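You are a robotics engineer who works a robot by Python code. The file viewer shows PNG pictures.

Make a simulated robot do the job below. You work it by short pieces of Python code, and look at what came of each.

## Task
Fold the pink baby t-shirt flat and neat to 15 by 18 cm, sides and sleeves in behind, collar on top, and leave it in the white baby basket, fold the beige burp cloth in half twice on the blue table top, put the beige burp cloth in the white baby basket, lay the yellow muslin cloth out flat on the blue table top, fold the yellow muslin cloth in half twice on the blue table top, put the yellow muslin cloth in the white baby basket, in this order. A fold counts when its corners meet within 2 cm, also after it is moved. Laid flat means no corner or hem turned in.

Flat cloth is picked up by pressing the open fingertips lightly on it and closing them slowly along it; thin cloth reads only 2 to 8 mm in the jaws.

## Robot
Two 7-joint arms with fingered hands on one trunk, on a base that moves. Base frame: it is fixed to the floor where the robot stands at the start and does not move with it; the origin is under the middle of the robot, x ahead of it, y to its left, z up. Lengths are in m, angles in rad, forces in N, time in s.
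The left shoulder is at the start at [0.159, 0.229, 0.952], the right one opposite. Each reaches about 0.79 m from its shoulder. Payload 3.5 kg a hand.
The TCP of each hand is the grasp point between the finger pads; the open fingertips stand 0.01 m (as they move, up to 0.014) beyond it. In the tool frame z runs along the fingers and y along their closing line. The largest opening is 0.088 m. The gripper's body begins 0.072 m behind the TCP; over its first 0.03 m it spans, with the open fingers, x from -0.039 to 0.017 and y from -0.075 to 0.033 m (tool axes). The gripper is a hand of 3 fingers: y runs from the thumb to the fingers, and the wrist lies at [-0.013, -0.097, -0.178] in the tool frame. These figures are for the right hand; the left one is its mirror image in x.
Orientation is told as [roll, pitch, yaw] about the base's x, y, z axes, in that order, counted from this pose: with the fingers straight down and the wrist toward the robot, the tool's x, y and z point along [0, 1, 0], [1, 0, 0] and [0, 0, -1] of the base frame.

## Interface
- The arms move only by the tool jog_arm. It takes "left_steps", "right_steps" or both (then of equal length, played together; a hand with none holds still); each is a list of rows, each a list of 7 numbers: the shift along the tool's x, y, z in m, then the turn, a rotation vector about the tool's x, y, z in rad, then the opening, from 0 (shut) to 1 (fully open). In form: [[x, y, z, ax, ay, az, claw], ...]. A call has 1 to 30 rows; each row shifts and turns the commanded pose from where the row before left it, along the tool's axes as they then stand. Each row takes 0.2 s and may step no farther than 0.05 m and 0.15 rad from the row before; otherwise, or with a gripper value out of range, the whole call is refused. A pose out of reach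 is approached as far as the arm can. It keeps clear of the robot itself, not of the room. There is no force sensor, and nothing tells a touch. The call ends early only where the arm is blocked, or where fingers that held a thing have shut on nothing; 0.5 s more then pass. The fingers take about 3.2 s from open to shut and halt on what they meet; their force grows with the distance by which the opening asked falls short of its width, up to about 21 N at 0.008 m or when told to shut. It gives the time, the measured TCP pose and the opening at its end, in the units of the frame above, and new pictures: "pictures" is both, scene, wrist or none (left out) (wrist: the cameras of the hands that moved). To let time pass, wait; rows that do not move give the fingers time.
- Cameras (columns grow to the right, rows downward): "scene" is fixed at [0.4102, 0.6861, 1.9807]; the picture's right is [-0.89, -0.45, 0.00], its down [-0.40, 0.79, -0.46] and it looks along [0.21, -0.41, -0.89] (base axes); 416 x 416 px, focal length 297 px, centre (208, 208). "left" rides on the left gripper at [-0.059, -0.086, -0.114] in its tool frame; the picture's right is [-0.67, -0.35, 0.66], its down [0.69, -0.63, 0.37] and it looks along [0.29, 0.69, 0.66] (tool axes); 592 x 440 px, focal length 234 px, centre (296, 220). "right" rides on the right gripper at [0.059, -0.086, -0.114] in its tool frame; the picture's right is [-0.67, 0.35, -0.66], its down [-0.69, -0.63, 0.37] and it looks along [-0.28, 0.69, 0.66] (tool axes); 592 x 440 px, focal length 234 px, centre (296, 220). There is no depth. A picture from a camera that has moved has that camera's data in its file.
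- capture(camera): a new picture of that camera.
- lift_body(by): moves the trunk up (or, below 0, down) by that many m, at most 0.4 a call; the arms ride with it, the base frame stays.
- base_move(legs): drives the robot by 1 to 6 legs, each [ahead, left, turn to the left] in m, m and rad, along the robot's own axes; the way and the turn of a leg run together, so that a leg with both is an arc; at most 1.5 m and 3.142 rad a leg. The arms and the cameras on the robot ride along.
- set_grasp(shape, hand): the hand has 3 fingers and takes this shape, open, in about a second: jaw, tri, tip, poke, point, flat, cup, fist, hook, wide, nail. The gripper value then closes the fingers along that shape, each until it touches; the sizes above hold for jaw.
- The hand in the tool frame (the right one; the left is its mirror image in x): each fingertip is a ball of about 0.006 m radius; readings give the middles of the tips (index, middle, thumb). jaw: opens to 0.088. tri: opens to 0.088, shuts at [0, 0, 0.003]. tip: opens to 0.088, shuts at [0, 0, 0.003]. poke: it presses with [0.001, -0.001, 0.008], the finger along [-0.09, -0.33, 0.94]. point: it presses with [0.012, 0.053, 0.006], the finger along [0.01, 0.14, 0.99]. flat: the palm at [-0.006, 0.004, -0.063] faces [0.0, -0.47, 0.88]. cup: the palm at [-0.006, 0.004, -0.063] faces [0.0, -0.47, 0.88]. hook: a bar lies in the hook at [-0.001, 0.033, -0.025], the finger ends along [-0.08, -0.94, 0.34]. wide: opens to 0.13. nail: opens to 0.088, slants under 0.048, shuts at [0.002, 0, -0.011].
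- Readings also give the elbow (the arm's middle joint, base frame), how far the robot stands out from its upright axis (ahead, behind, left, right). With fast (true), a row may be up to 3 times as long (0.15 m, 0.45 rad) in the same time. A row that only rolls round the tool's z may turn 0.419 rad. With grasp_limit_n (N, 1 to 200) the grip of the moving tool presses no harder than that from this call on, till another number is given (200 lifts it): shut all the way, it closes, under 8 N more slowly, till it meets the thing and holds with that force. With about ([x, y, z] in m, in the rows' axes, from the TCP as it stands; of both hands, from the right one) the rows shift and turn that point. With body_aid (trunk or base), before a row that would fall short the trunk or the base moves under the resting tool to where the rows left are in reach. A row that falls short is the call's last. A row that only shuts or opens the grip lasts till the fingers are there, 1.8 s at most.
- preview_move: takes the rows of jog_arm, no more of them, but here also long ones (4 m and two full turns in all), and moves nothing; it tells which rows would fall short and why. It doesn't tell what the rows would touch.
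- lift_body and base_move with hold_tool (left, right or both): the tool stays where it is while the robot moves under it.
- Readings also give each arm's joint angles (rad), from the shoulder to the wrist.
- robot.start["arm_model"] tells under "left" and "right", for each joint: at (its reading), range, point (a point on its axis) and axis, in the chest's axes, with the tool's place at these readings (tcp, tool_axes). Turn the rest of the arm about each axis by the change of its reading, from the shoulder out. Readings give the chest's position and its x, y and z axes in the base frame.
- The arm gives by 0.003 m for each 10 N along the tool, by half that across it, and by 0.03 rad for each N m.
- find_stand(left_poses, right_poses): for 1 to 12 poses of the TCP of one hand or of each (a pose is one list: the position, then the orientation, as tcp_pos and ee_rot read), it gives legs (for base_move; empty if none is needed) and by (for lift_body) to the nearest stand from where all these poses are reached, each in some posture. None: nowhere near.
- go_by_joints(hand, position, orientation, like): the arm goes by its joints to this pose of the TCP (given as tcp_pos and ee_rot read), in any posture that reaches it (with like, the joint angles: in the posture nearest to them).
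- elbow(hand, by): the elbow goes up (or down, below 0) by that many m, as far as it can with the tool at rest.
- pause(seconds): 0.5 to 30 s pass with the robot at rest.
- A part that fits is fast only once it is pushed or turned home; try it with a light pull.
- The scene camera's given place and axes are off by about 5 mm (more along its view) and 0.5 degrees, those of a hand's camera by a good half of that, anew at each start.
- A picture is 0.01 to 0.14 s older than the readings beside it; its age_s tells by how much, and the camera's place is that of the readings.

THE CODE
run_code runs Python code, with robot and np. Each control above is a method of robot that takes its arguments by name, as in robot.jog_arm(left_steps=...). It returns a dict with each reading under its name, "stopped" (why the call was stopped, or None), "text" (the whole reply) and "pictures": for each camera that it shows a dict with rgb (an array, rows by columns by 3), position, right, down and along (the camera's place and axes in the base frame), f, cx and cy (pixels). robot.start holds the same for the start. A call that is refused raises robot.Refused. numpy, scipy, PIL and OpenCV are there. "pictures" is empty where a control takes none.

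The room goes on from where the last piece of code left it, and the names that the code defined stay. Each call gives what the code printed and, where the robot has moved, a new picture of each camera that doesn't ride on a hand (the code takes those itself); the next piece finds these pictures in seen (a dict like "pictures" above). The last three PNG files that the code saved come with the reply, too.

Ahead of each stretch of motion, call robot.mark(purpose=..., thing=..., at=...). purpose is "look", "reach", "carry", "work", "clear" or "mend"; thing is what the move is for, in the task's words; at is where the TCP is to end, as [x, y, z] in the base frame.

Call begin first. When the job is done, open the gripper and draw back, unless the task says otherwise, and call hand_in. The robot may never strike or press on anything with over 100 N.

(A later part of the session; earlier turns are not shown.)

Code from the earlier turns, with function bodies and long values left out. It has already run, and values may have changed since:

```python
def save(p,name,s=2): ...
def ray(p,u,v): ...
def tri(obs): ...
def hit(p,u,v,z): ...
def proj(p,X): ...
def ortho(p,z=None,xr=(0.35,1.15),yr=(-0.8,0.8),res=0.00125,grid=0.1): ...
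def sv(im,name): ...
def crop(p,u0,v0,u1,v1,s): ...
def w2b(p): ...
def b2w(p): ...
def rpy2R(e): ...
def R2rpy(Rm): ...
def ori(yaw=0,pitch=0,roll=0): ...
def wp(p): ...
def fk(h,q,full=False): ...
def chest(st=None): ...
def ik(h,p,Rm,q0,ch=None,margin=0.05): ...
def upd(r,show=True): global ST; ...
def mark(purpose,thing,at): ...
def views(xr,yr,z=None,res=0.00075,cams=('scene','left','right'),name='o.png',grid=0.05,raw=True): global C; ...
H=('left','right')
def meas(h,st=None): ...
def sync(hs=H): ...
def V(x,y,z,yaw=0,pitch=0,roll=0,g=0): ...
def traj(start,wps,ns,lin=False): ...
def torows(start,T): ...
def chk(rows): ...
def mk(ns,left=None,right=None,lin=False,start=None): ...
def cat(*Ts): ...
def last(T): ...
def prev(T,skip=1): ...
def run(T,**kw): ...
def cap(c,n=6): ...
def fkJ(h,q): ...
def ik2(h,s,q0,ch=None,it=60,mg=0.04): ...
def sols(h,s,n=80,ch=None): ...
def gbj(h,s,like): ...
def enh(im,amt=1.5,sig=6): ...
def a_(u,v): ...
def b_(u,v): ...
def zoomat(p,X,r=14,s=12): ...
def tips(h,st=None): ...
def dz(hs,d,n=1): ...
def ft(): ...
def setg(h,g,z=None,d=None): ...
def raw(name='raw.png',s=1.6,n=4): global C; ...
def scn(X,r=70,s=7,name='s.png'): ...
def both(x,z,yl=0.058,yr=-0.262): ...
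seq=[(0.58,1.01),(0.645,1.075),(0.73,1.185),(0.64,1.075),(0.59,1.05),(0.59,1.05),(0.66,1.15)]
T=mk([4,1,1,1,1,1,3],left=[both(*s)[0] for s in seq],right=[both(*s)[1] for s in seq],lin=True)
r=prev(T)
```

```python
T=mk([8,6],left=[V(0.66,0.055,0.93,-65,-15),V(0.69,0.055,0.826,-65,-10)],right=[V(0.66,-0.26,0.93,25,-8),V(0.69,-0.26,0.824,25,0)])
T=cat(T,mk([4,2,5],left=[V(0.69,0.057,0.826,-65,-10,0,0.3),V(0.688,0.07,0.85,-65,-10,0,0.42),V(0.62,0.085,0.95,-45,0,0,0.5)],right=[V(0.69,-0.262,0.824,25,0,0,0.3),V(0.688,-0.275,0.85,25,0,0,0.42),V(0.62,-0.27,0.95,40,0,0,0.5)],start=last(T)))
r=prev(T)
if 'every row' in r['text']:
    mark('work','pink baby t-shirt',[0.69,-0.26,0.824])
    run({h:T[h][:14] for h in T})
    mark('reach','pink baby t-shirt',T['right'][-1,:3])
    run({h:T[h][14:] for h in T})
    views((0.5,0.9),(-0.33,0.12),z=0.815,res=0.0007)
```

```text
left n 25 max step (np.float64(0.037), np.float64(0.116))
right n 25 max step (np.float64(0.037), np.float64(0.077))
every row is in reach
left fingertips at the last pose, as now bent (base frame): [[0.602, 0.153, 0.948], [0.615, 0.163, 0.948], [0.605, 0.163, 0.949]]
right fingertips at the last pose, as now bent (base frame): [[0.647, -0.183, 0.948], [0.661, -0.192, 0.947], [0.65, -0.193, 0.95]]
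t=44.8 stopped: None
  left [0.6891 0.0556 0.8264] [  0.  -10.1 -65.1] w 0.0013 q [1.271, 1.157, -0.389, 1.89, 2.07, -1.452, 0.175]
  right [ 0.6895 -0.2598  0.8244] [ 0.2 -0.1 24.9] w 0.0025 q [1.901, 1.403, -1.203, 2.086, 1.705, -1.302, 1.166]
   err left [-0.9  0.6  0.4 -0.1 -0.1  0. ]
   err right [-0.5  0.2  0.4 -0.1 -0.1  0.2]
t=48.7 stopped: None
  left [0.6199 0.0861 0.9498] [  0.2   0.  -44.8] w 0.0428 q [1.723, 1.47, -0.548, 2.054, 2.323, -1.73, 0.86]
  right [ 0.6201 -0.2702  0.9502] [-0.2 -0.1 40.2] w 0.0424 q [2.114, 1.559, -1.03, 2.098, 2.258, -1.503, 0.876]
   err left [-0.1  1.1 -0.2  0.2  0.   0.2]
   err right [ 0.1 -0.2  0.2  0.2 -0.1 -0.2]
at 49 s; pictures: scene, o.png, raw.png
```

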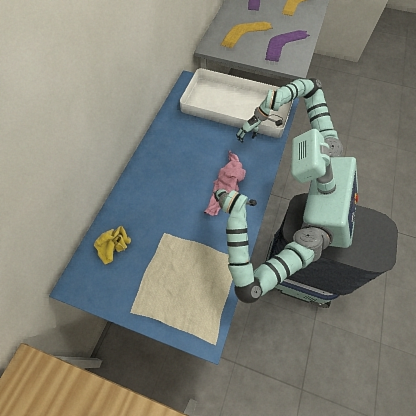

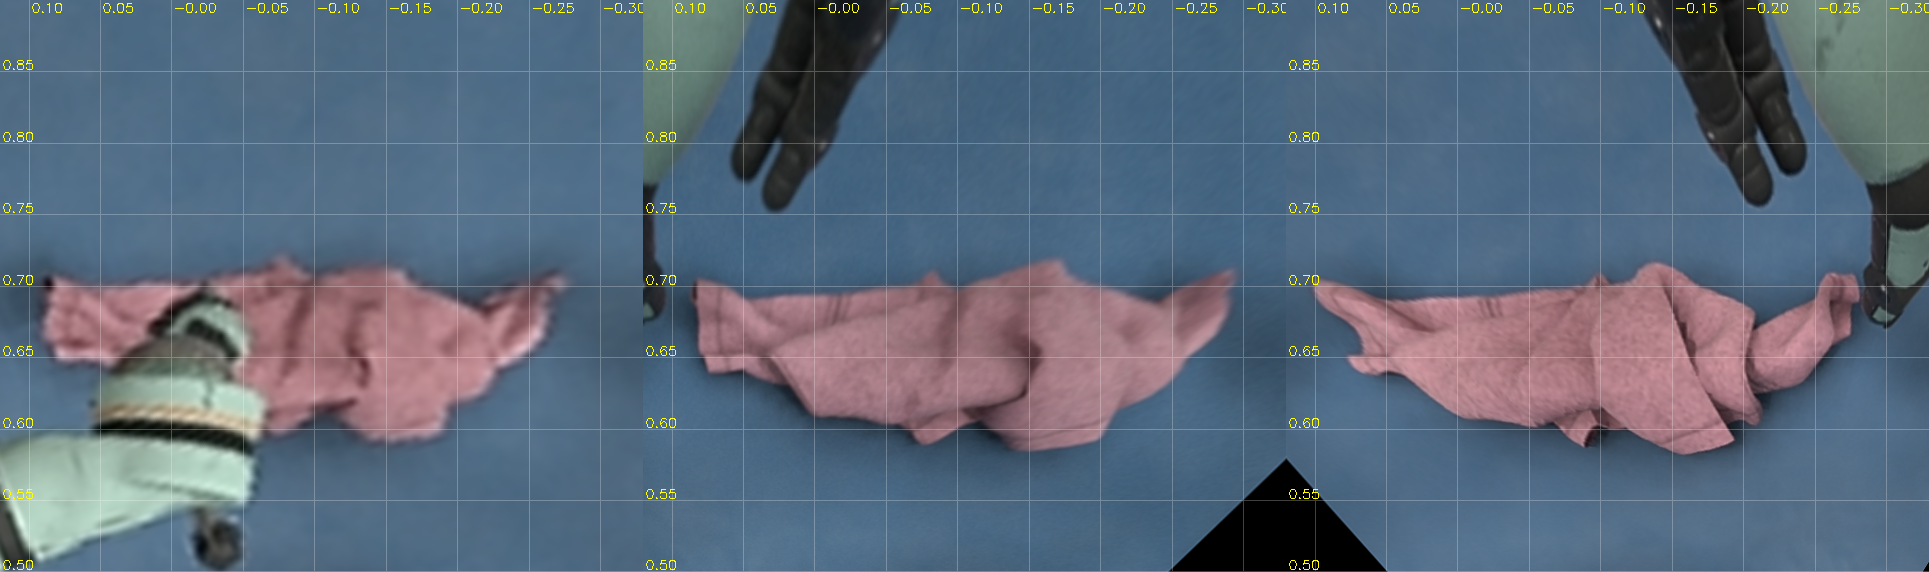

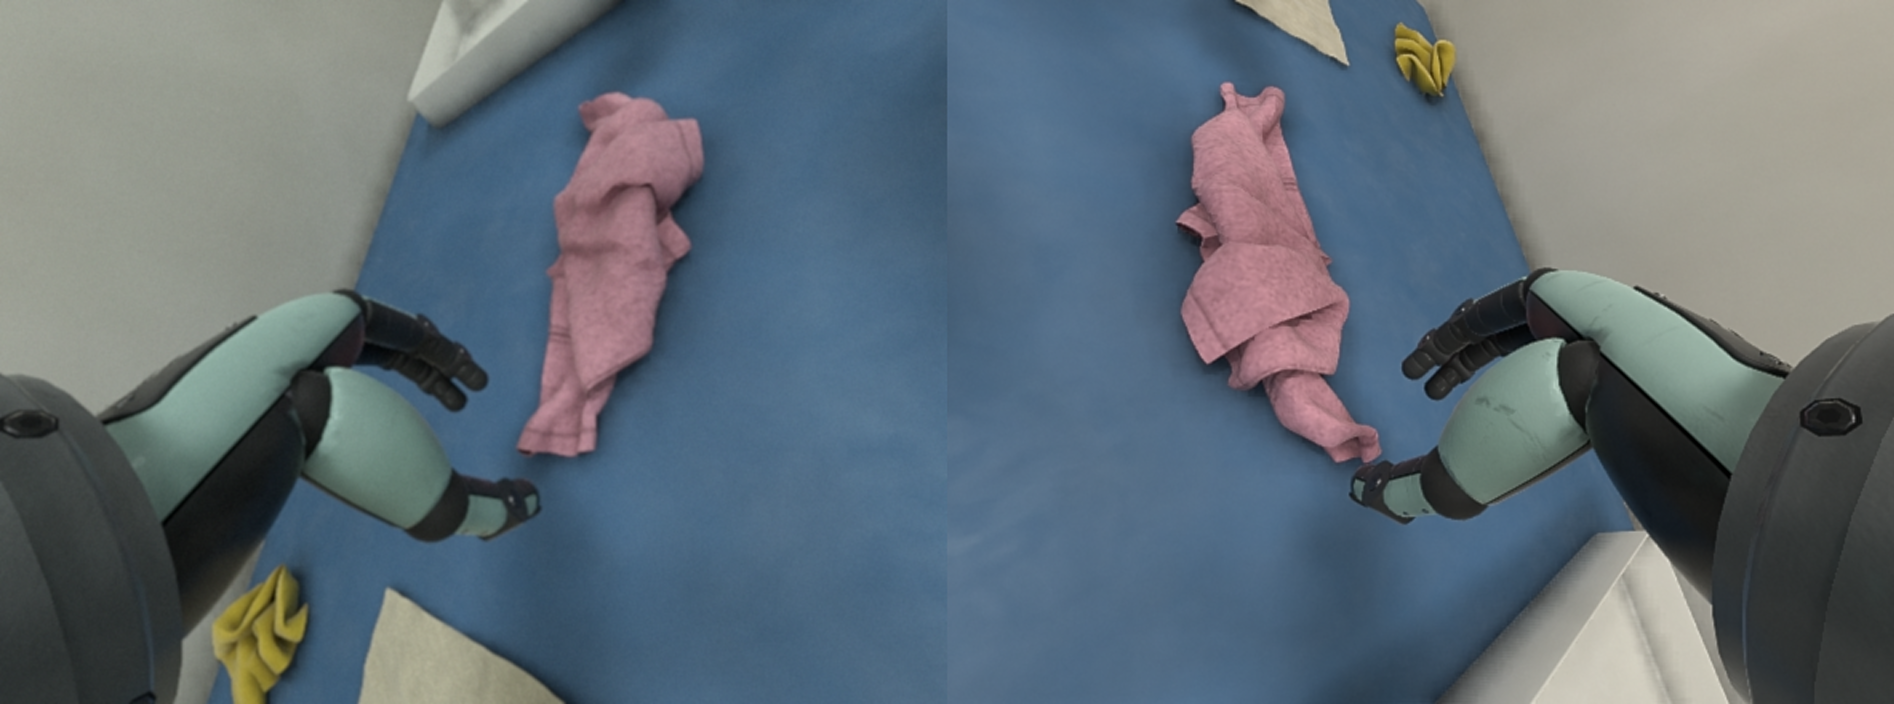

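```python
Cl,Cr=cap('left',16),cap('right',10)
sv(enh(crop(Cr,120,35,290,305,5),1.0,10),'a.png');sv(enh(crop(Cl,300,45,460,300,5),2,10),'b.png')
sv(np.vstack([enh(ortho(p,z=0.82,xr=(0.56,0.75),yr=(-0.31,0.11),res=0.0003,grid=0.05),1.2,14) for p in (Cl,Cr)]),'o.png')
print(Cl['position'],Cr['position'])
```

```text
[0.5176 0.1037 1.0639] [ 0.5167 -0.28    1.0645]
at 49 s; pictures: a.png, b.png, o.png
```

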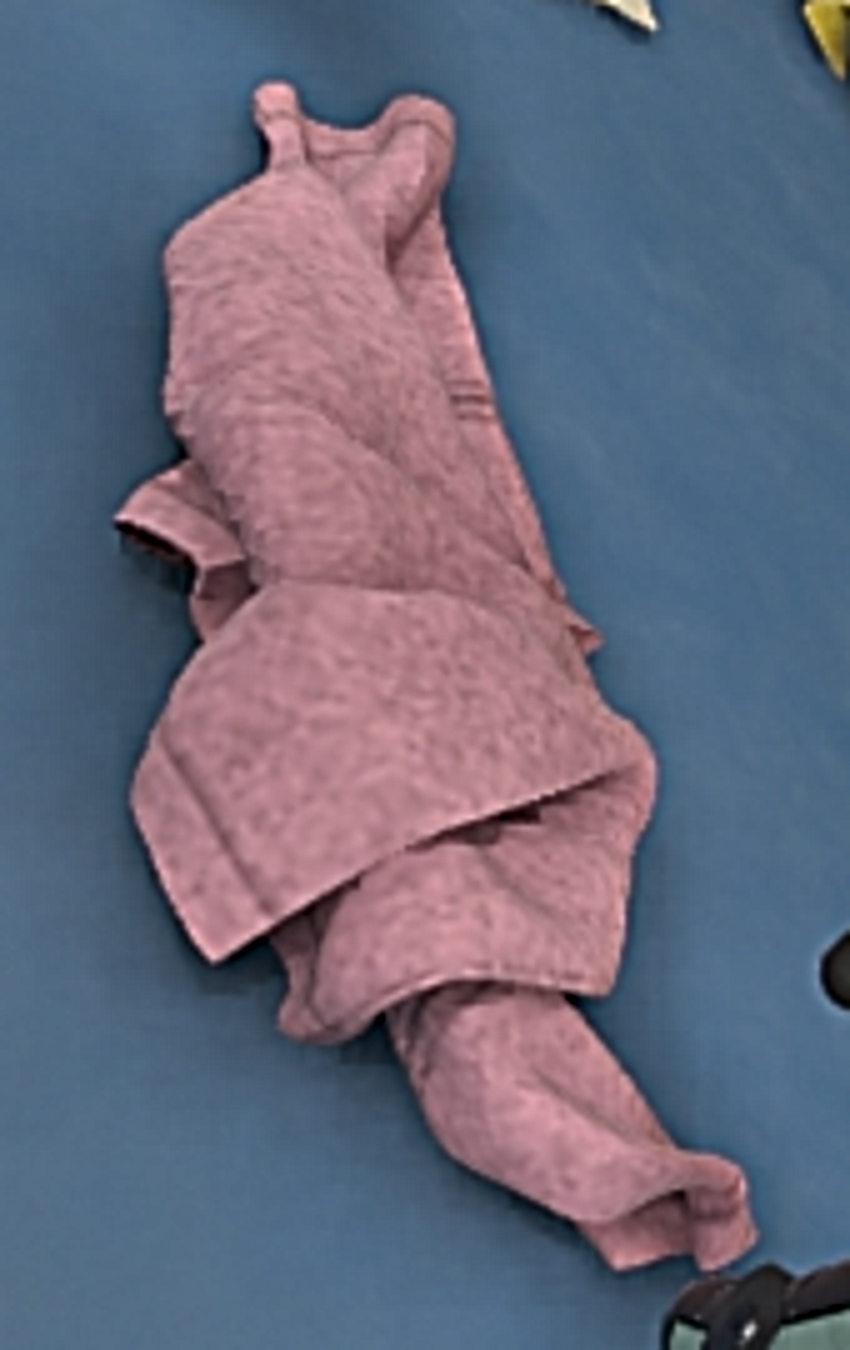

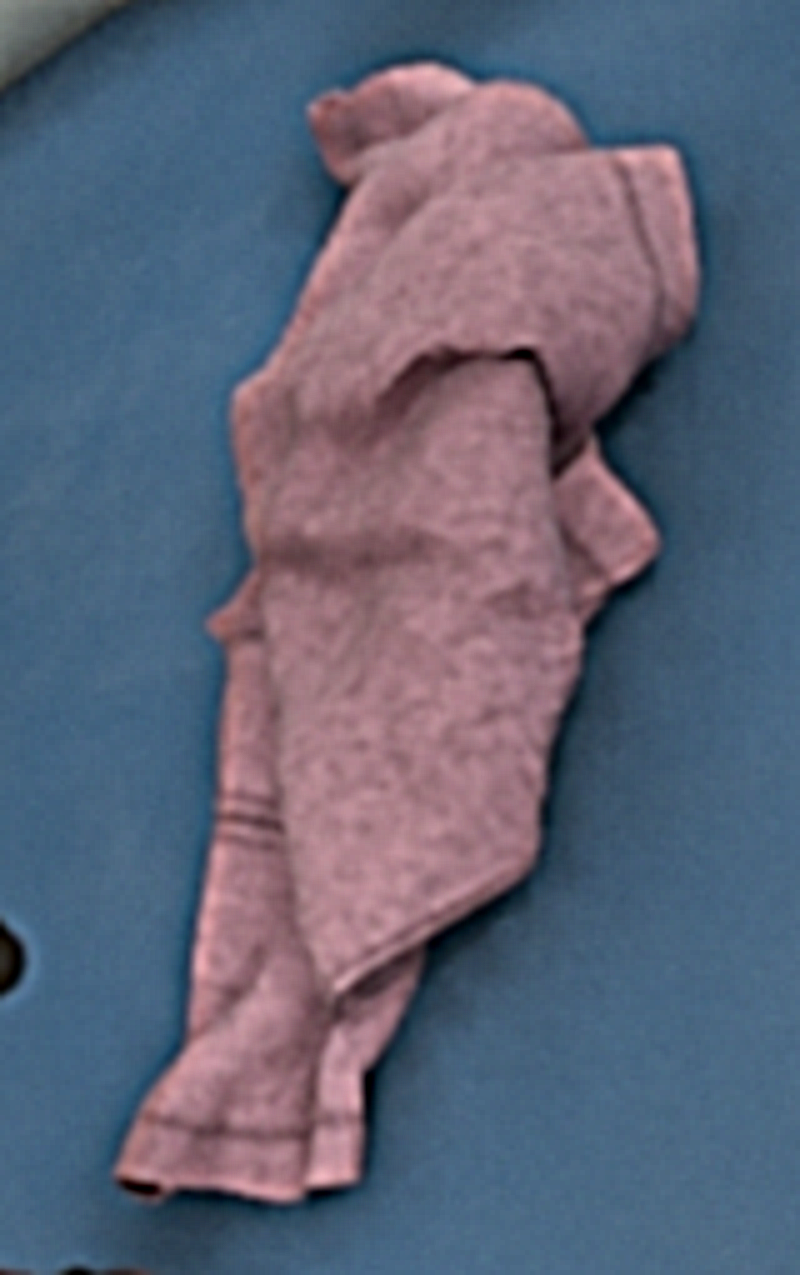

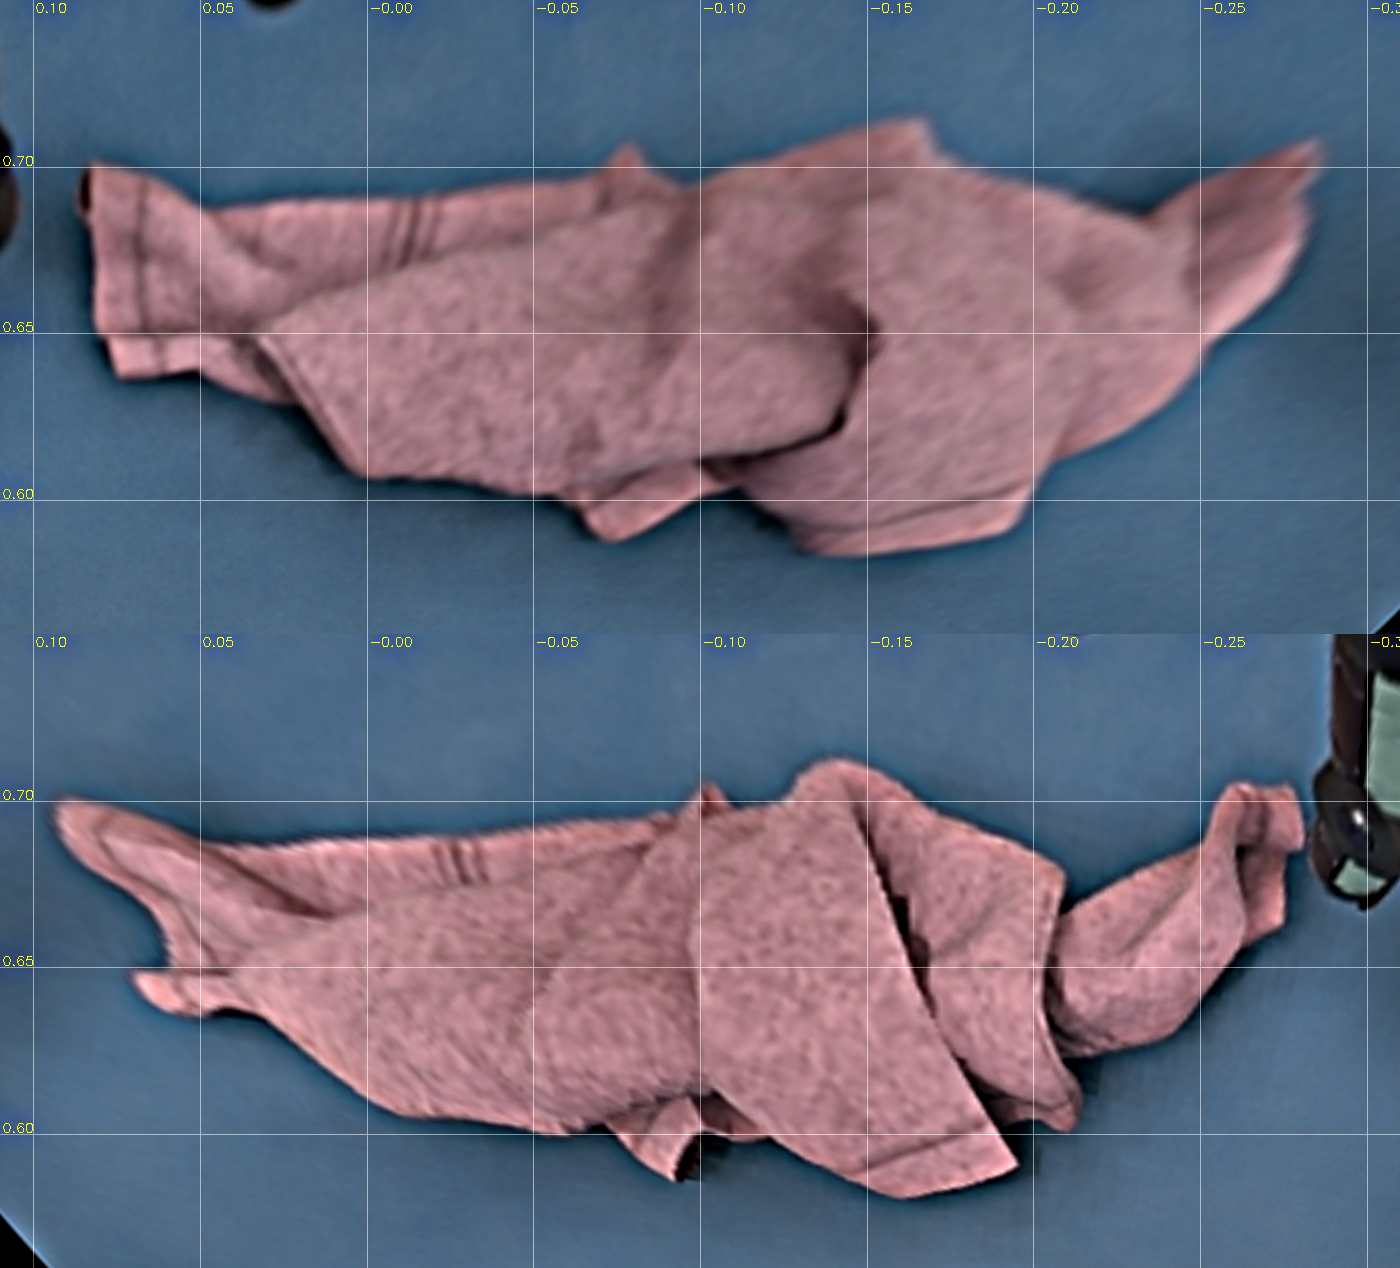

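```python
print(tri([(Cr,120+212/5,35+965/5),(Cl,300+678/5,45+148/5)]),tri([(Cr,120+600/5,35+645/5),(Cl,300+210/5,45+628/5)]))
ZP=0.809
def close(hs,n=7,**kw):
    r=run(mk([n,1],**{h:[setg(h,0),setg(h,0)] for h in hs},lin=True),**kw);return r
def grips(name='g.png',hs=H):
    ims=[]
    for h in hs:
        p=cap(h,6);ims.append(crop(p,200,150,400,350,4))
    sv(np.hstack(ims),name)
T=mk([7,3,2],left=[V(0.692,-0.003,0.86,-12,0,0,0.3),V(0.695,-0.005,0.82,-10,0,0,0.3),V(0.695,-0.005,ZP,-10,0,0,0.3)],
  right=[V(0.586,-0.18,0.86,20,0,0,0.4),V(0.587,-0.176,0.82,18,0,0,0.4),V(0.587,-0.176,ZP,18,0,0,0.4)])
r=prev(T)
if 'every row' in r['text']:
    mark('reach','pink baby t-shirt',T['right'][-1,:3])
    run(T);grips('a.png');close(H);ft();grips('b.png')
```

```text
(array([ 0.5912, -0.1949,  0.8176]), [0.0002, 0.0002]) (array([ 0.7196, -0.0909,  0.8005]), [0.0006, 0.0006])
left n 12 max step (np.float64(0.029), np.float64(0.118))
right n 12 max step (np.float64(0.026), np.float64(0.07))
every row is in reach
left fingertips at the last pose, as now bent (base frame): [[0.718, 0.074, 0.806], [0.718, 0.088, 0.806], [0.662, 0.082, 0.807]]
right fingertips at the last pose, as now bent (base frame): [[0.627, -0.087, 0.805], [0.634, -0.099, 0.806], [0.58, -0.115, 0.806]]
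t=51.3 stopped: None
  left [ 0.6941 -0.0047  0.811 ] [  0.2   0.1 -10.1] w 0.026 q [1.775, 1.059, -1.005, 2.042, 1.628, -1.813, 1.745]
  right [ 0.5866 -0.1759  0.8132] [ 0.  -0.5 17.9] w 0.0351 q [2.103, 1.187, -1.335, 2.421, 1.651, -1.63, 1.976]
   err left [-0.9  0.3  2.  -0.1  0.1  0.2]
   err right [-0.4  0.1  4.2 -0.1 -0.5  0. ]
t=54.2 stopped: None
  left [ 0.6947 -0.0048  0.8098] [  0.2   0.1 -10.3] w 0.0044 q [1.775, 1.059, -1.005, 2.044, 1.628, -1.813, 1.747]
  right [ 0.5873 -0.1762  0.8122] [ 0.  -0.3 17.9] w 0.0095 q [2.105, 1.187, -1.335, 2.419, 1.655, -1.632, 1.974]
   err left [-0.3  0.2  0.8 -0.3  0.1  0.2]
   err right [ 0.3 -0.2  3.2 -0.1 -0.3  0. ]
   left [-0.0029  0.0061  0.0023  0.0095  0.0084  0.0034  0.0039  0.0002 -0.0013] tipz [0.8075 0.8064 0.8111]
   right [ 0.0047  0.0088  0.0021 -0.0089  0.0094  0.003   0.0008 -0.002  -0.001 ] tipz [0.8101 0.8092 0.8132]
at 55 s; pictures: scene, a.png, b.png
```

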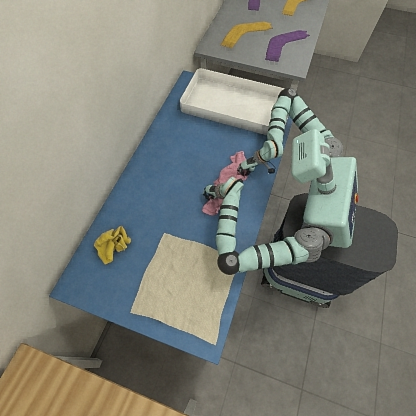

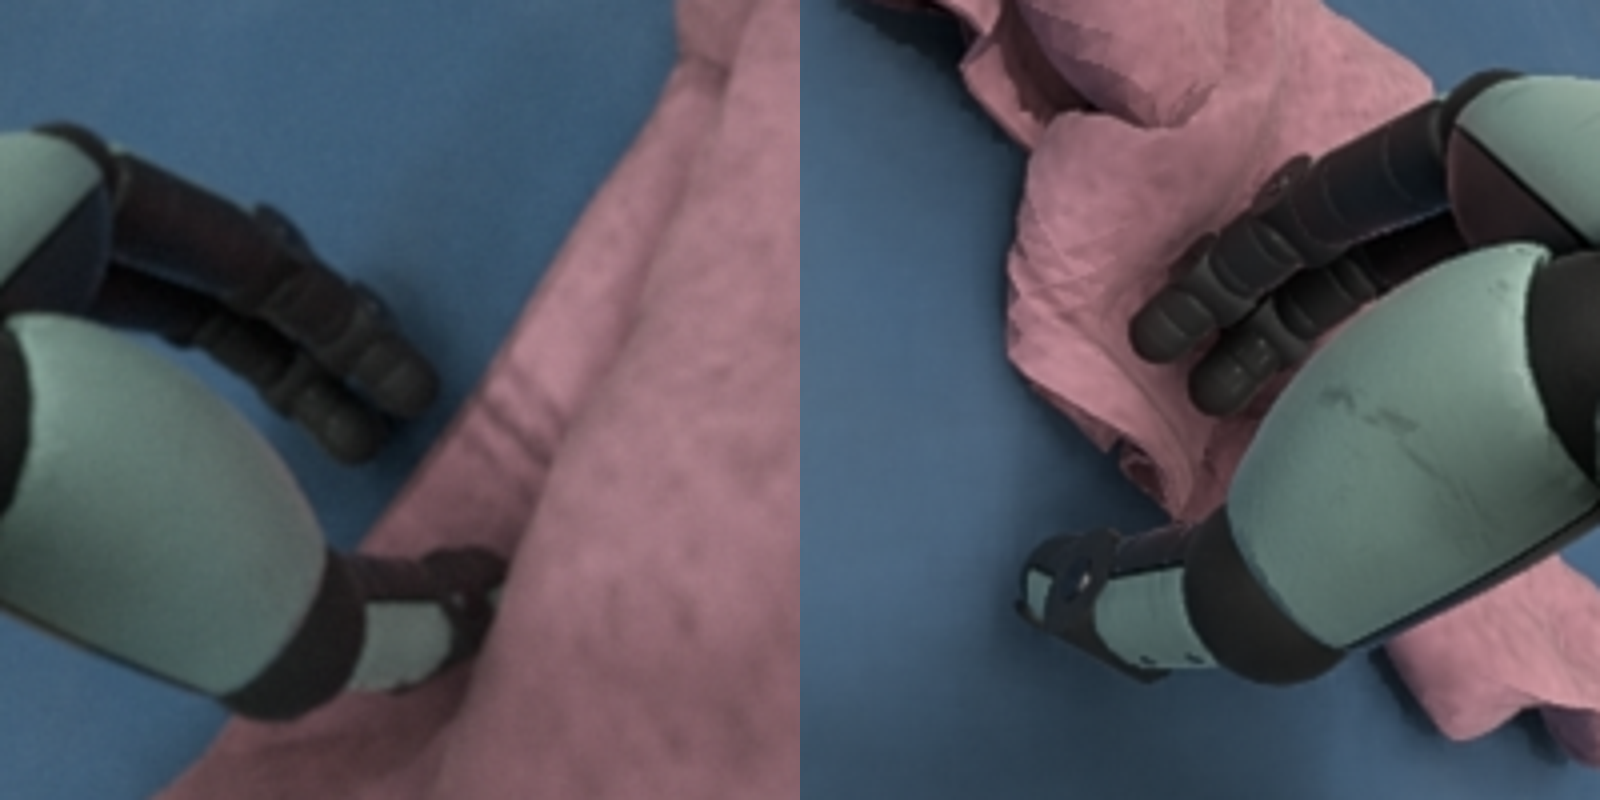

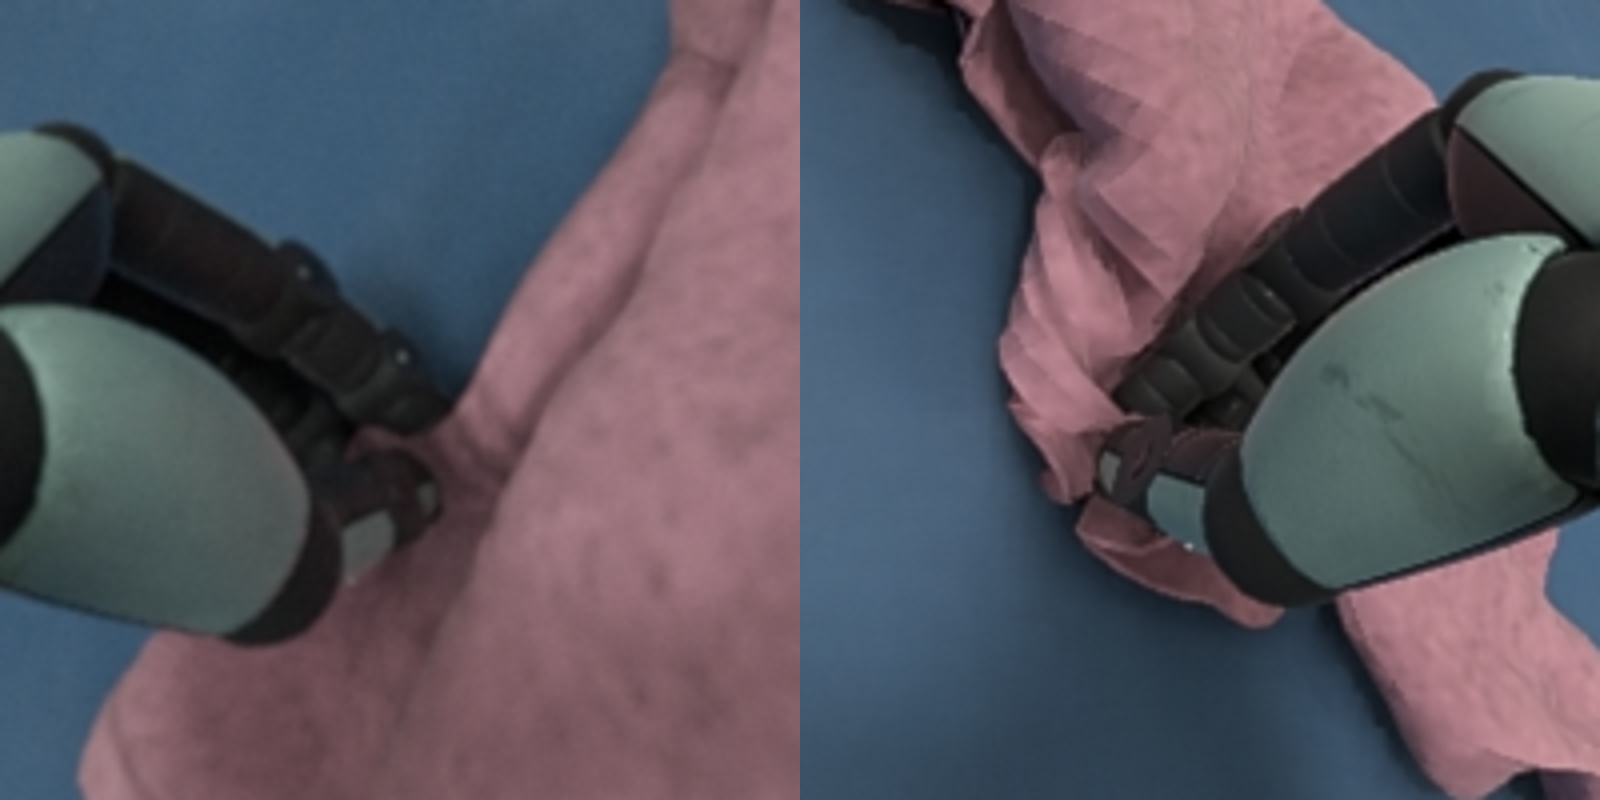

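```python
T=mk([3,7],left=[V(0.705,-0.005,0.83,-10),V(0.82,-0.005,0.84,-10,-5)],right=[V(0.582,-0.177,0.84,18),V(0.57,-0.18,0.85,25)])
r=prev(T)
if 'every row' in r['text']:
    mark('work','pink baby t-shirt',T['left'][-1,:3])
    run(T);views((0.5,0.95),(-0.33,0.15),z=0.812,res=0.00075)
```

```text
left n 10 max step (np.float64(0.023), np.float64(0.019))
right n 10 max step (np.float64(0.014), np.float64(0.026))
every row is in reach
left fingertips at the last pose, as now bent (base frame): [[0.819, 0.09, 0.838], [0.823, 0.106, 0.838], [0.815, 0.099, 0.841]]
right fingertips at the last pose, as now bent (base frame): [[0.595, -0.102, 0.847], [0.6, -0.112, 0.848], [0.586, -0.11, 0.85]]
t=57.6 stopped: None
  left [ 0.8204 -0.0046  0.8405] [ 0.1 -5.1 -9.9] w 0.0027 q [1.815, 0.885, -0.937, 1.539, 1.464, -1.63, 1.333]
  right [ 0.57   -0.1802  0.8501] [ 0.   0.1 25. ] w 0.0063 q [2.161, 1.269, -1.239, 2.44, 1.808, -1.578, 1.785]
   err left [ 0.4  0.4  0.5  0.1 -0.1  0.1]
   err right [-0.  -0.2  0.1  0.   0.1  0. ]
at 58 s; pictures: scene, o.png, raw.png
```

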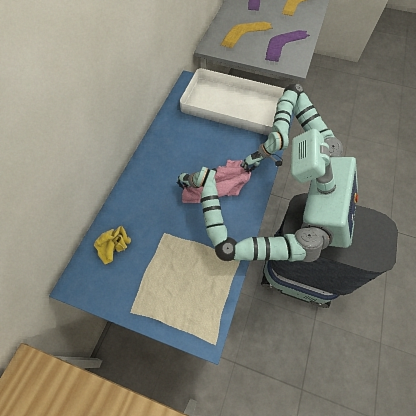

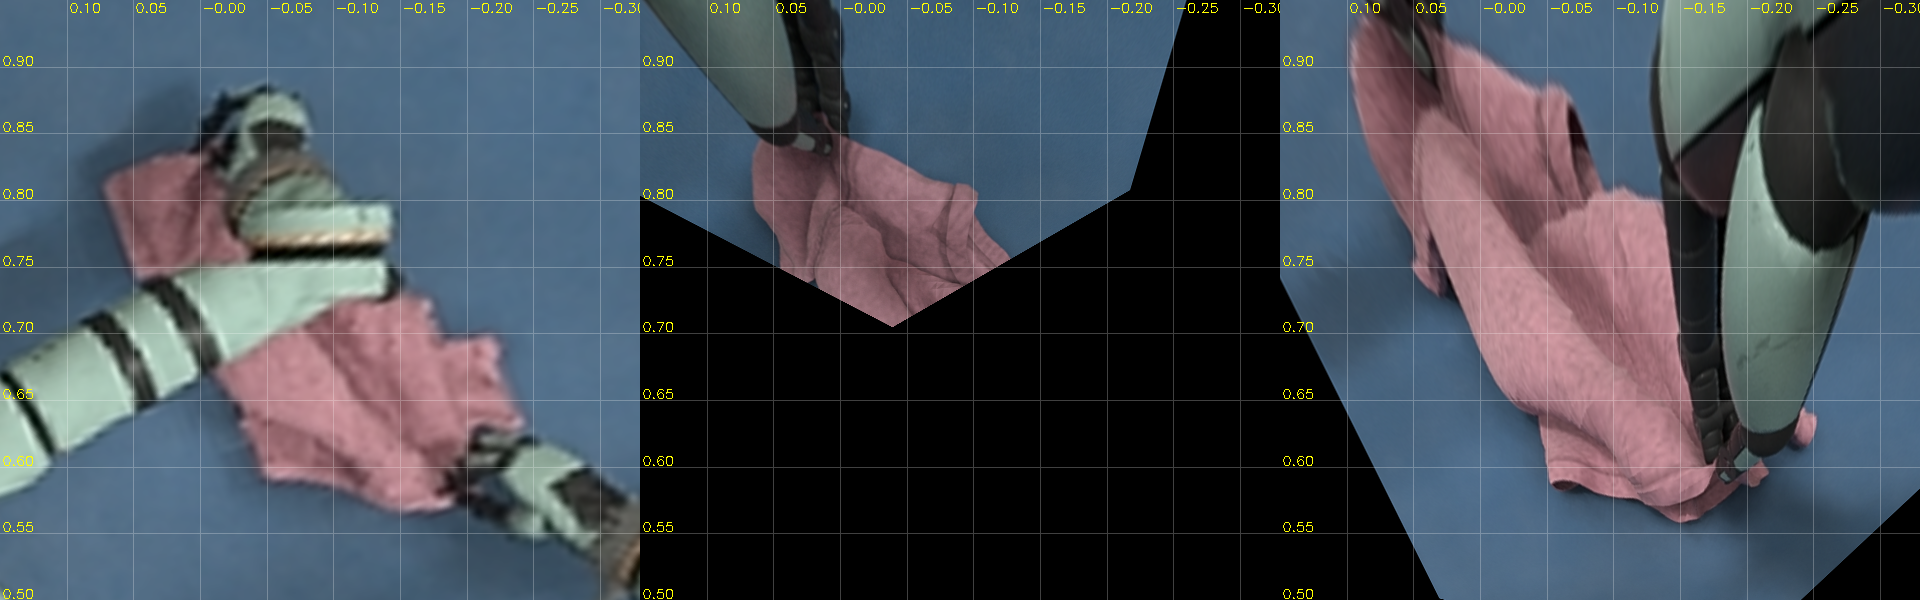

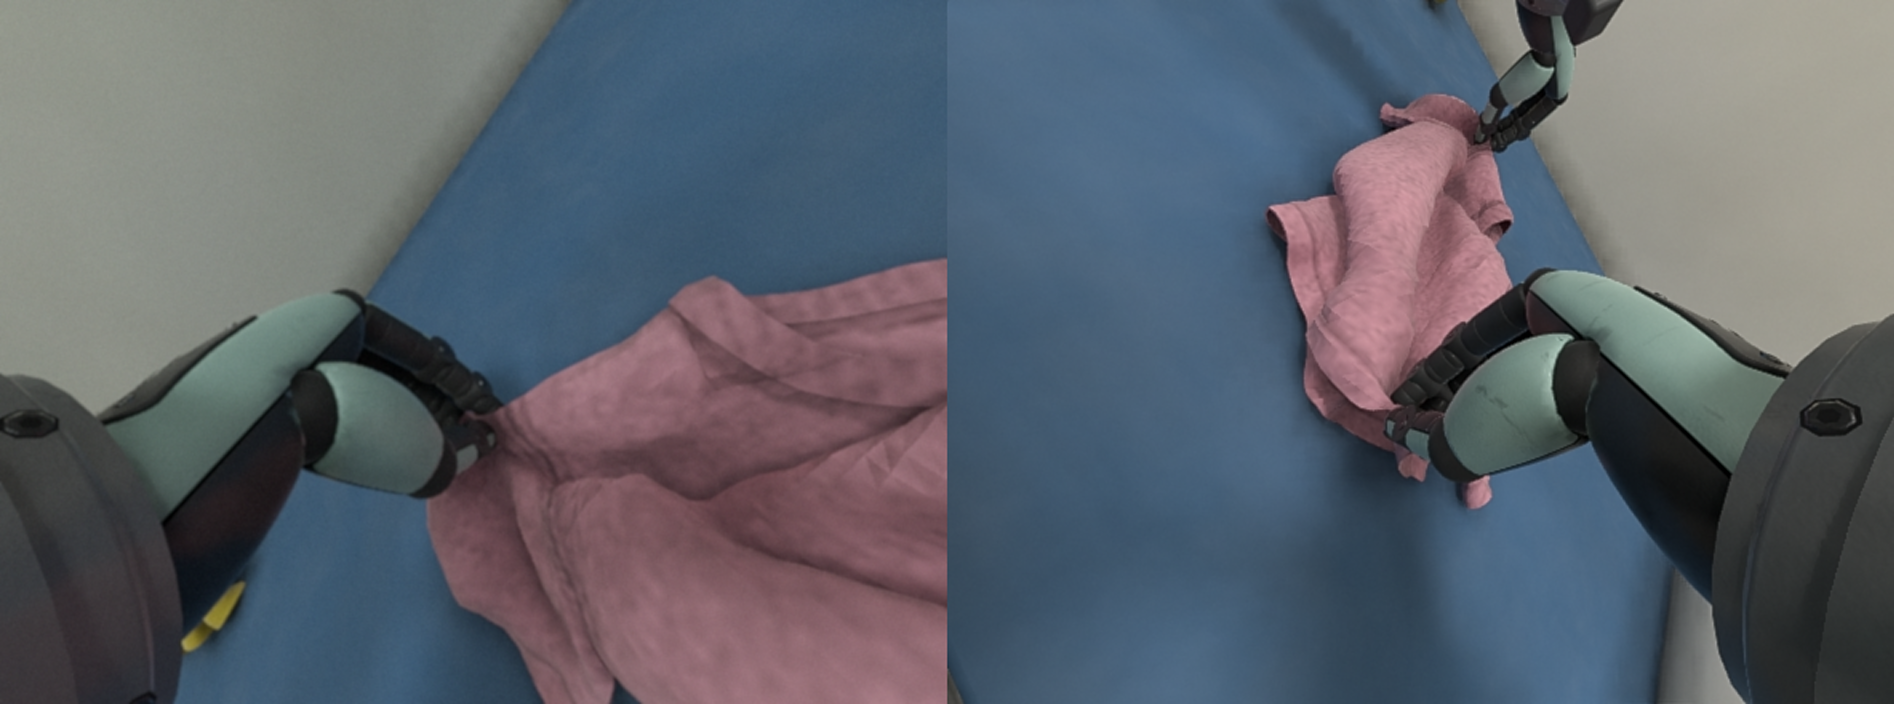

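```python
T=mk([6],left=[V(0.85,0.0,0.835,-10,-10)],right=[V(0.525,-0.16,0.835,30)])
T2=mk([3,2,5],right=[V(0.525,-0.16,0.83,30,0,0,0.3),V(0.53,-0.175,0.865,30,0,0,0.4),V(0.62,-0.27,0.94,35,0,0,0.4)],start=last(T))
r=prev(T);r2=prev({'right':np.vstack([T['right'],T2['right']])})
if 'every row' in r['text'] and 'every row' in r2['text']:
    mark('work','pink baby t-shirt',T['right'][-1,:3]);run(T)
    mark('reach','pink baby t-shirt',T2['right'][-1,:3]);run(T2)
    views((0.47,0.92),(-0.33,0.15),z=0.812,res=0.00075)
```

```text
left n 6 max step (np.float64(0.007), np.float64(0.021))
right n 6 max step (np.float64(0.012), np.float64(0.021))
right hand would fall short: row 5 (row 5: joint 4 at its end (1 is at the shoulder); short by 0.006 m and 0.017 rad; another posture of the arm reaches the last pose; with body_aid the robot looks for a place from which the rows are in reach)
left fingertips at the last pose, as now bent (base frame): [[0.848, 0.099, 0.833], [0.852, 0.115, 0.834], [0.844, 0.108, 0.836]]
right fingertips at the last pose, as now bent (base frame): [[0.546, -0.087, 0.832], [0.553, -0.098, 0.833], [0.539, -0.096, 0.835]]
right n 16 max step (np.float64(0.041), np.float64(0.026))
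right hand would fall short: row 5 (row 5: joint 4 at its end (1 is at the shoulder); short by 0.006 m and 0.017 rad; another posture of the arm reaches the last pose; with body_aid the robot looks for a place from which the rows are in reach)
right fingertips at the last pose, as now bent (base frame): [[0.653, -0.184, 0.937], [0.661, -0.194, 0.938], [0.646, -0.194, 0.94]]
at 58 s; pictures: scene
```

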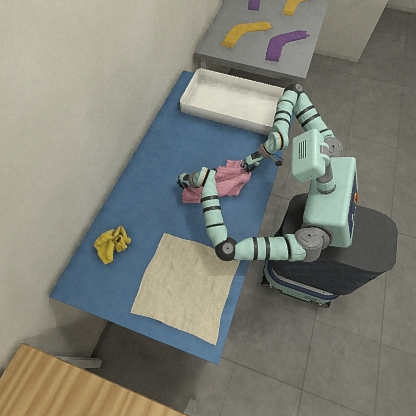

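```python
def ok(r): return 'every row' in r['text']
T=mk([6],left=[V(0.865,0.0,0.835,-10,-12)],right=[V(0.54,-0.155,0.835,48)])
T2=mk([3,2,5],right=[V(0.54,-0.155,0.83,48,0,0,0.3),V(0.545,-0.17,0.865,48,0,0,0.4),V(0.63,-0.27,0.94,35,0,0,0.4)],start=last(T))
r=prev(T);r2=prev({'right':np.vstack([T['right'],T2['right']])})
if ok(r) and ok(r2):
    mark('work','pink baby t-shirt',T['right'][-1,:3]);run(T)
    mark('reach','pink baby t-shirt',T2['right'][-1,:3]);run(T2)
    views((0.47,0.92),(-0.33,0.15),z=0.812,res=0.00075)
```

```text
left n 6 max step (np.float64(0.011), np.float64(0.029))
right n 6 max step (np.float64(0.01), np.float64(0.097))
every row is in reach
left fingertips at the last pose, as now bent (base frame): [[0.863, 0.101, 0.834], [0.867, 0.116, 0.834], [0.859, 0.11, 0.837]]
right fingertips at the last pose, as now bent (base frame): [[0.558, -0.079, 0.832], [0.568, -0.087, 0.833], [0.554, -0.09, 0.835]]
right n 16 max step (np.float64(0.041), np.float64(0.097))
every row is in reach
right fingertips at the last pose, as now bent (base frame): [[0.663, -0.182, 0.937], [0.671, -0.193, 0.938], [0.657, -0.193, 0.94]]
t=59.5 stopped: None
  left [0.8645 0.0001 0.8354] [  0.3 -11.9 -10. ] w 0.0027 q [1.778, 0.843, -0.916, 1.426, 1.271, -1.445, 1.204]
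  right [ 0.5405 -0.1553  0.8353] [ 0.2 -0.2 48.1] w 0.0063 q [2.019, 1.25, -1.136, 2.468, 1.77, -1.368, 1.356]
   err left [-0.5  0.1  0.4  0.   0.1  0.3]
   err right [ 0.5 -0.3  0.3  0.1 -0.2  0.2]
t=63.1 stopped: None
  left [0.8651 0.0007 0.8353] [  0.3 -12.  -10. ] w 0.0027 q [1.777, 0.843, -0.916, 1.424, 1.269, -1.442, 1.201]
  right [ 0.6305 -0.2699  0.9403] [ 0.   0.  35.1] w 0.0344 q [2.128, 1.543, -1.077, 2.105, 2.183, -1.496, 0.977]
   err right [0.5 0.1 0.3 0.1 0.  0. ]
at 63 s; pictures: scene, o.png, raw.png
```

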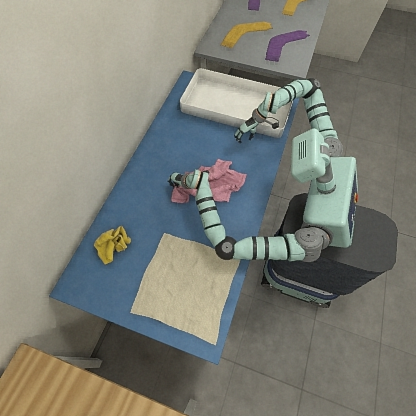

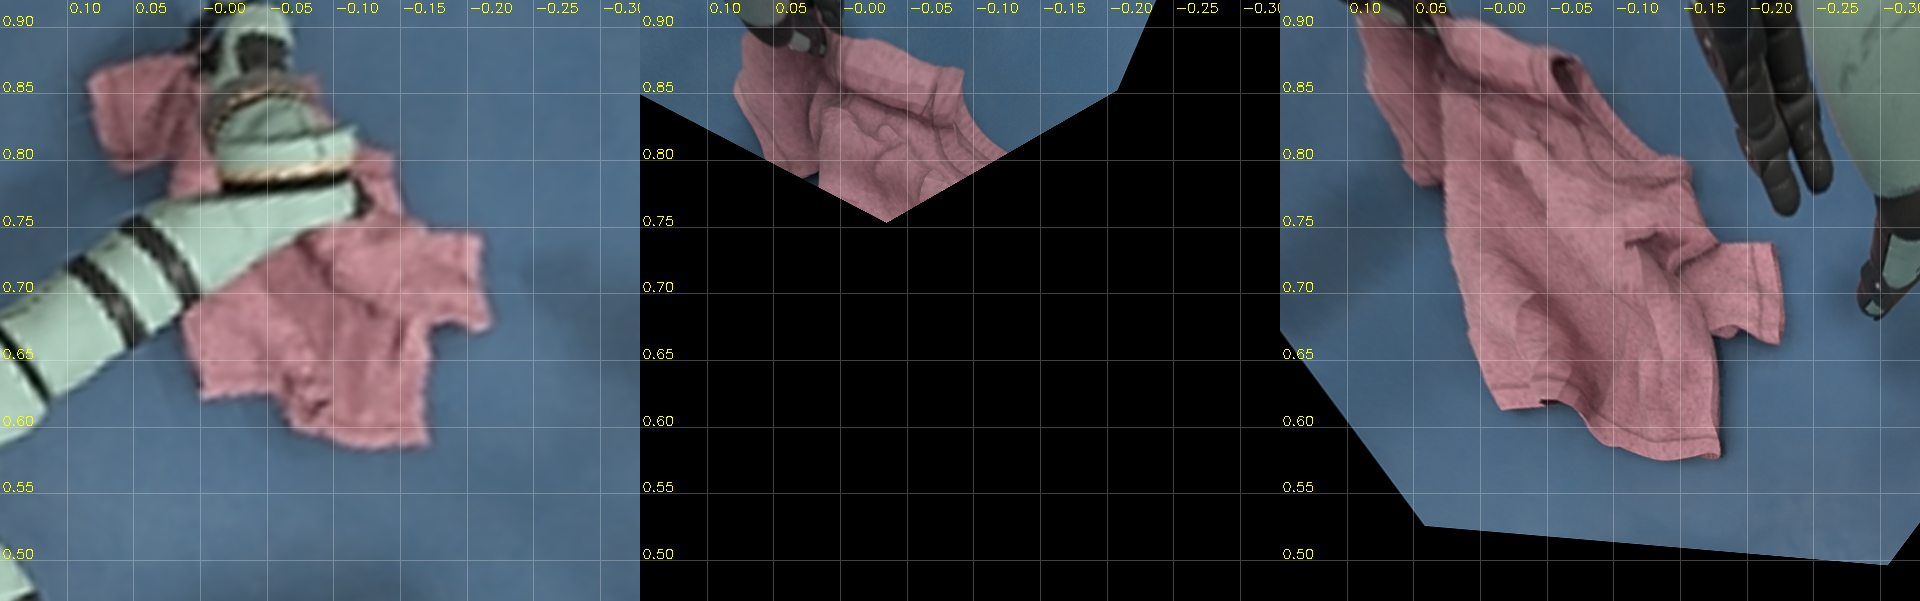

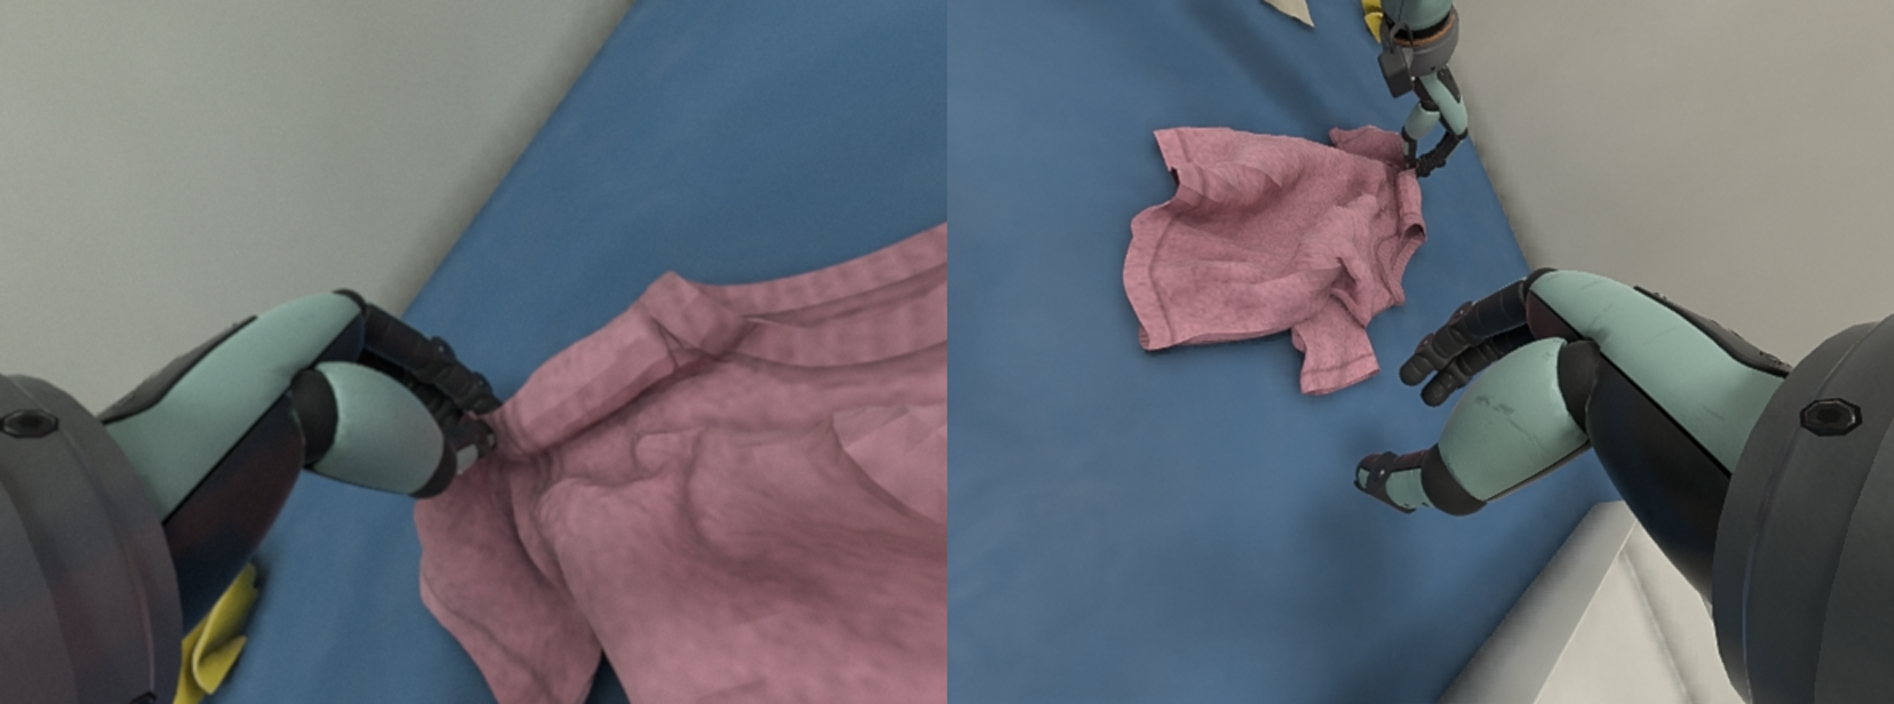

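```python
Cr=cap('right',10)
sv(enh(crop(Cr,95,65,320,260,6),1.0,10),'a.png')
sv(enh(ortho(Cr,z=0.81,xr=(0.55,0.92),yr=(-0.27,0.12),res=0.00035,grid=0.05),1.0,12),'o.png')
```

```text
at 63 s; pictures: a.png, o.png
```

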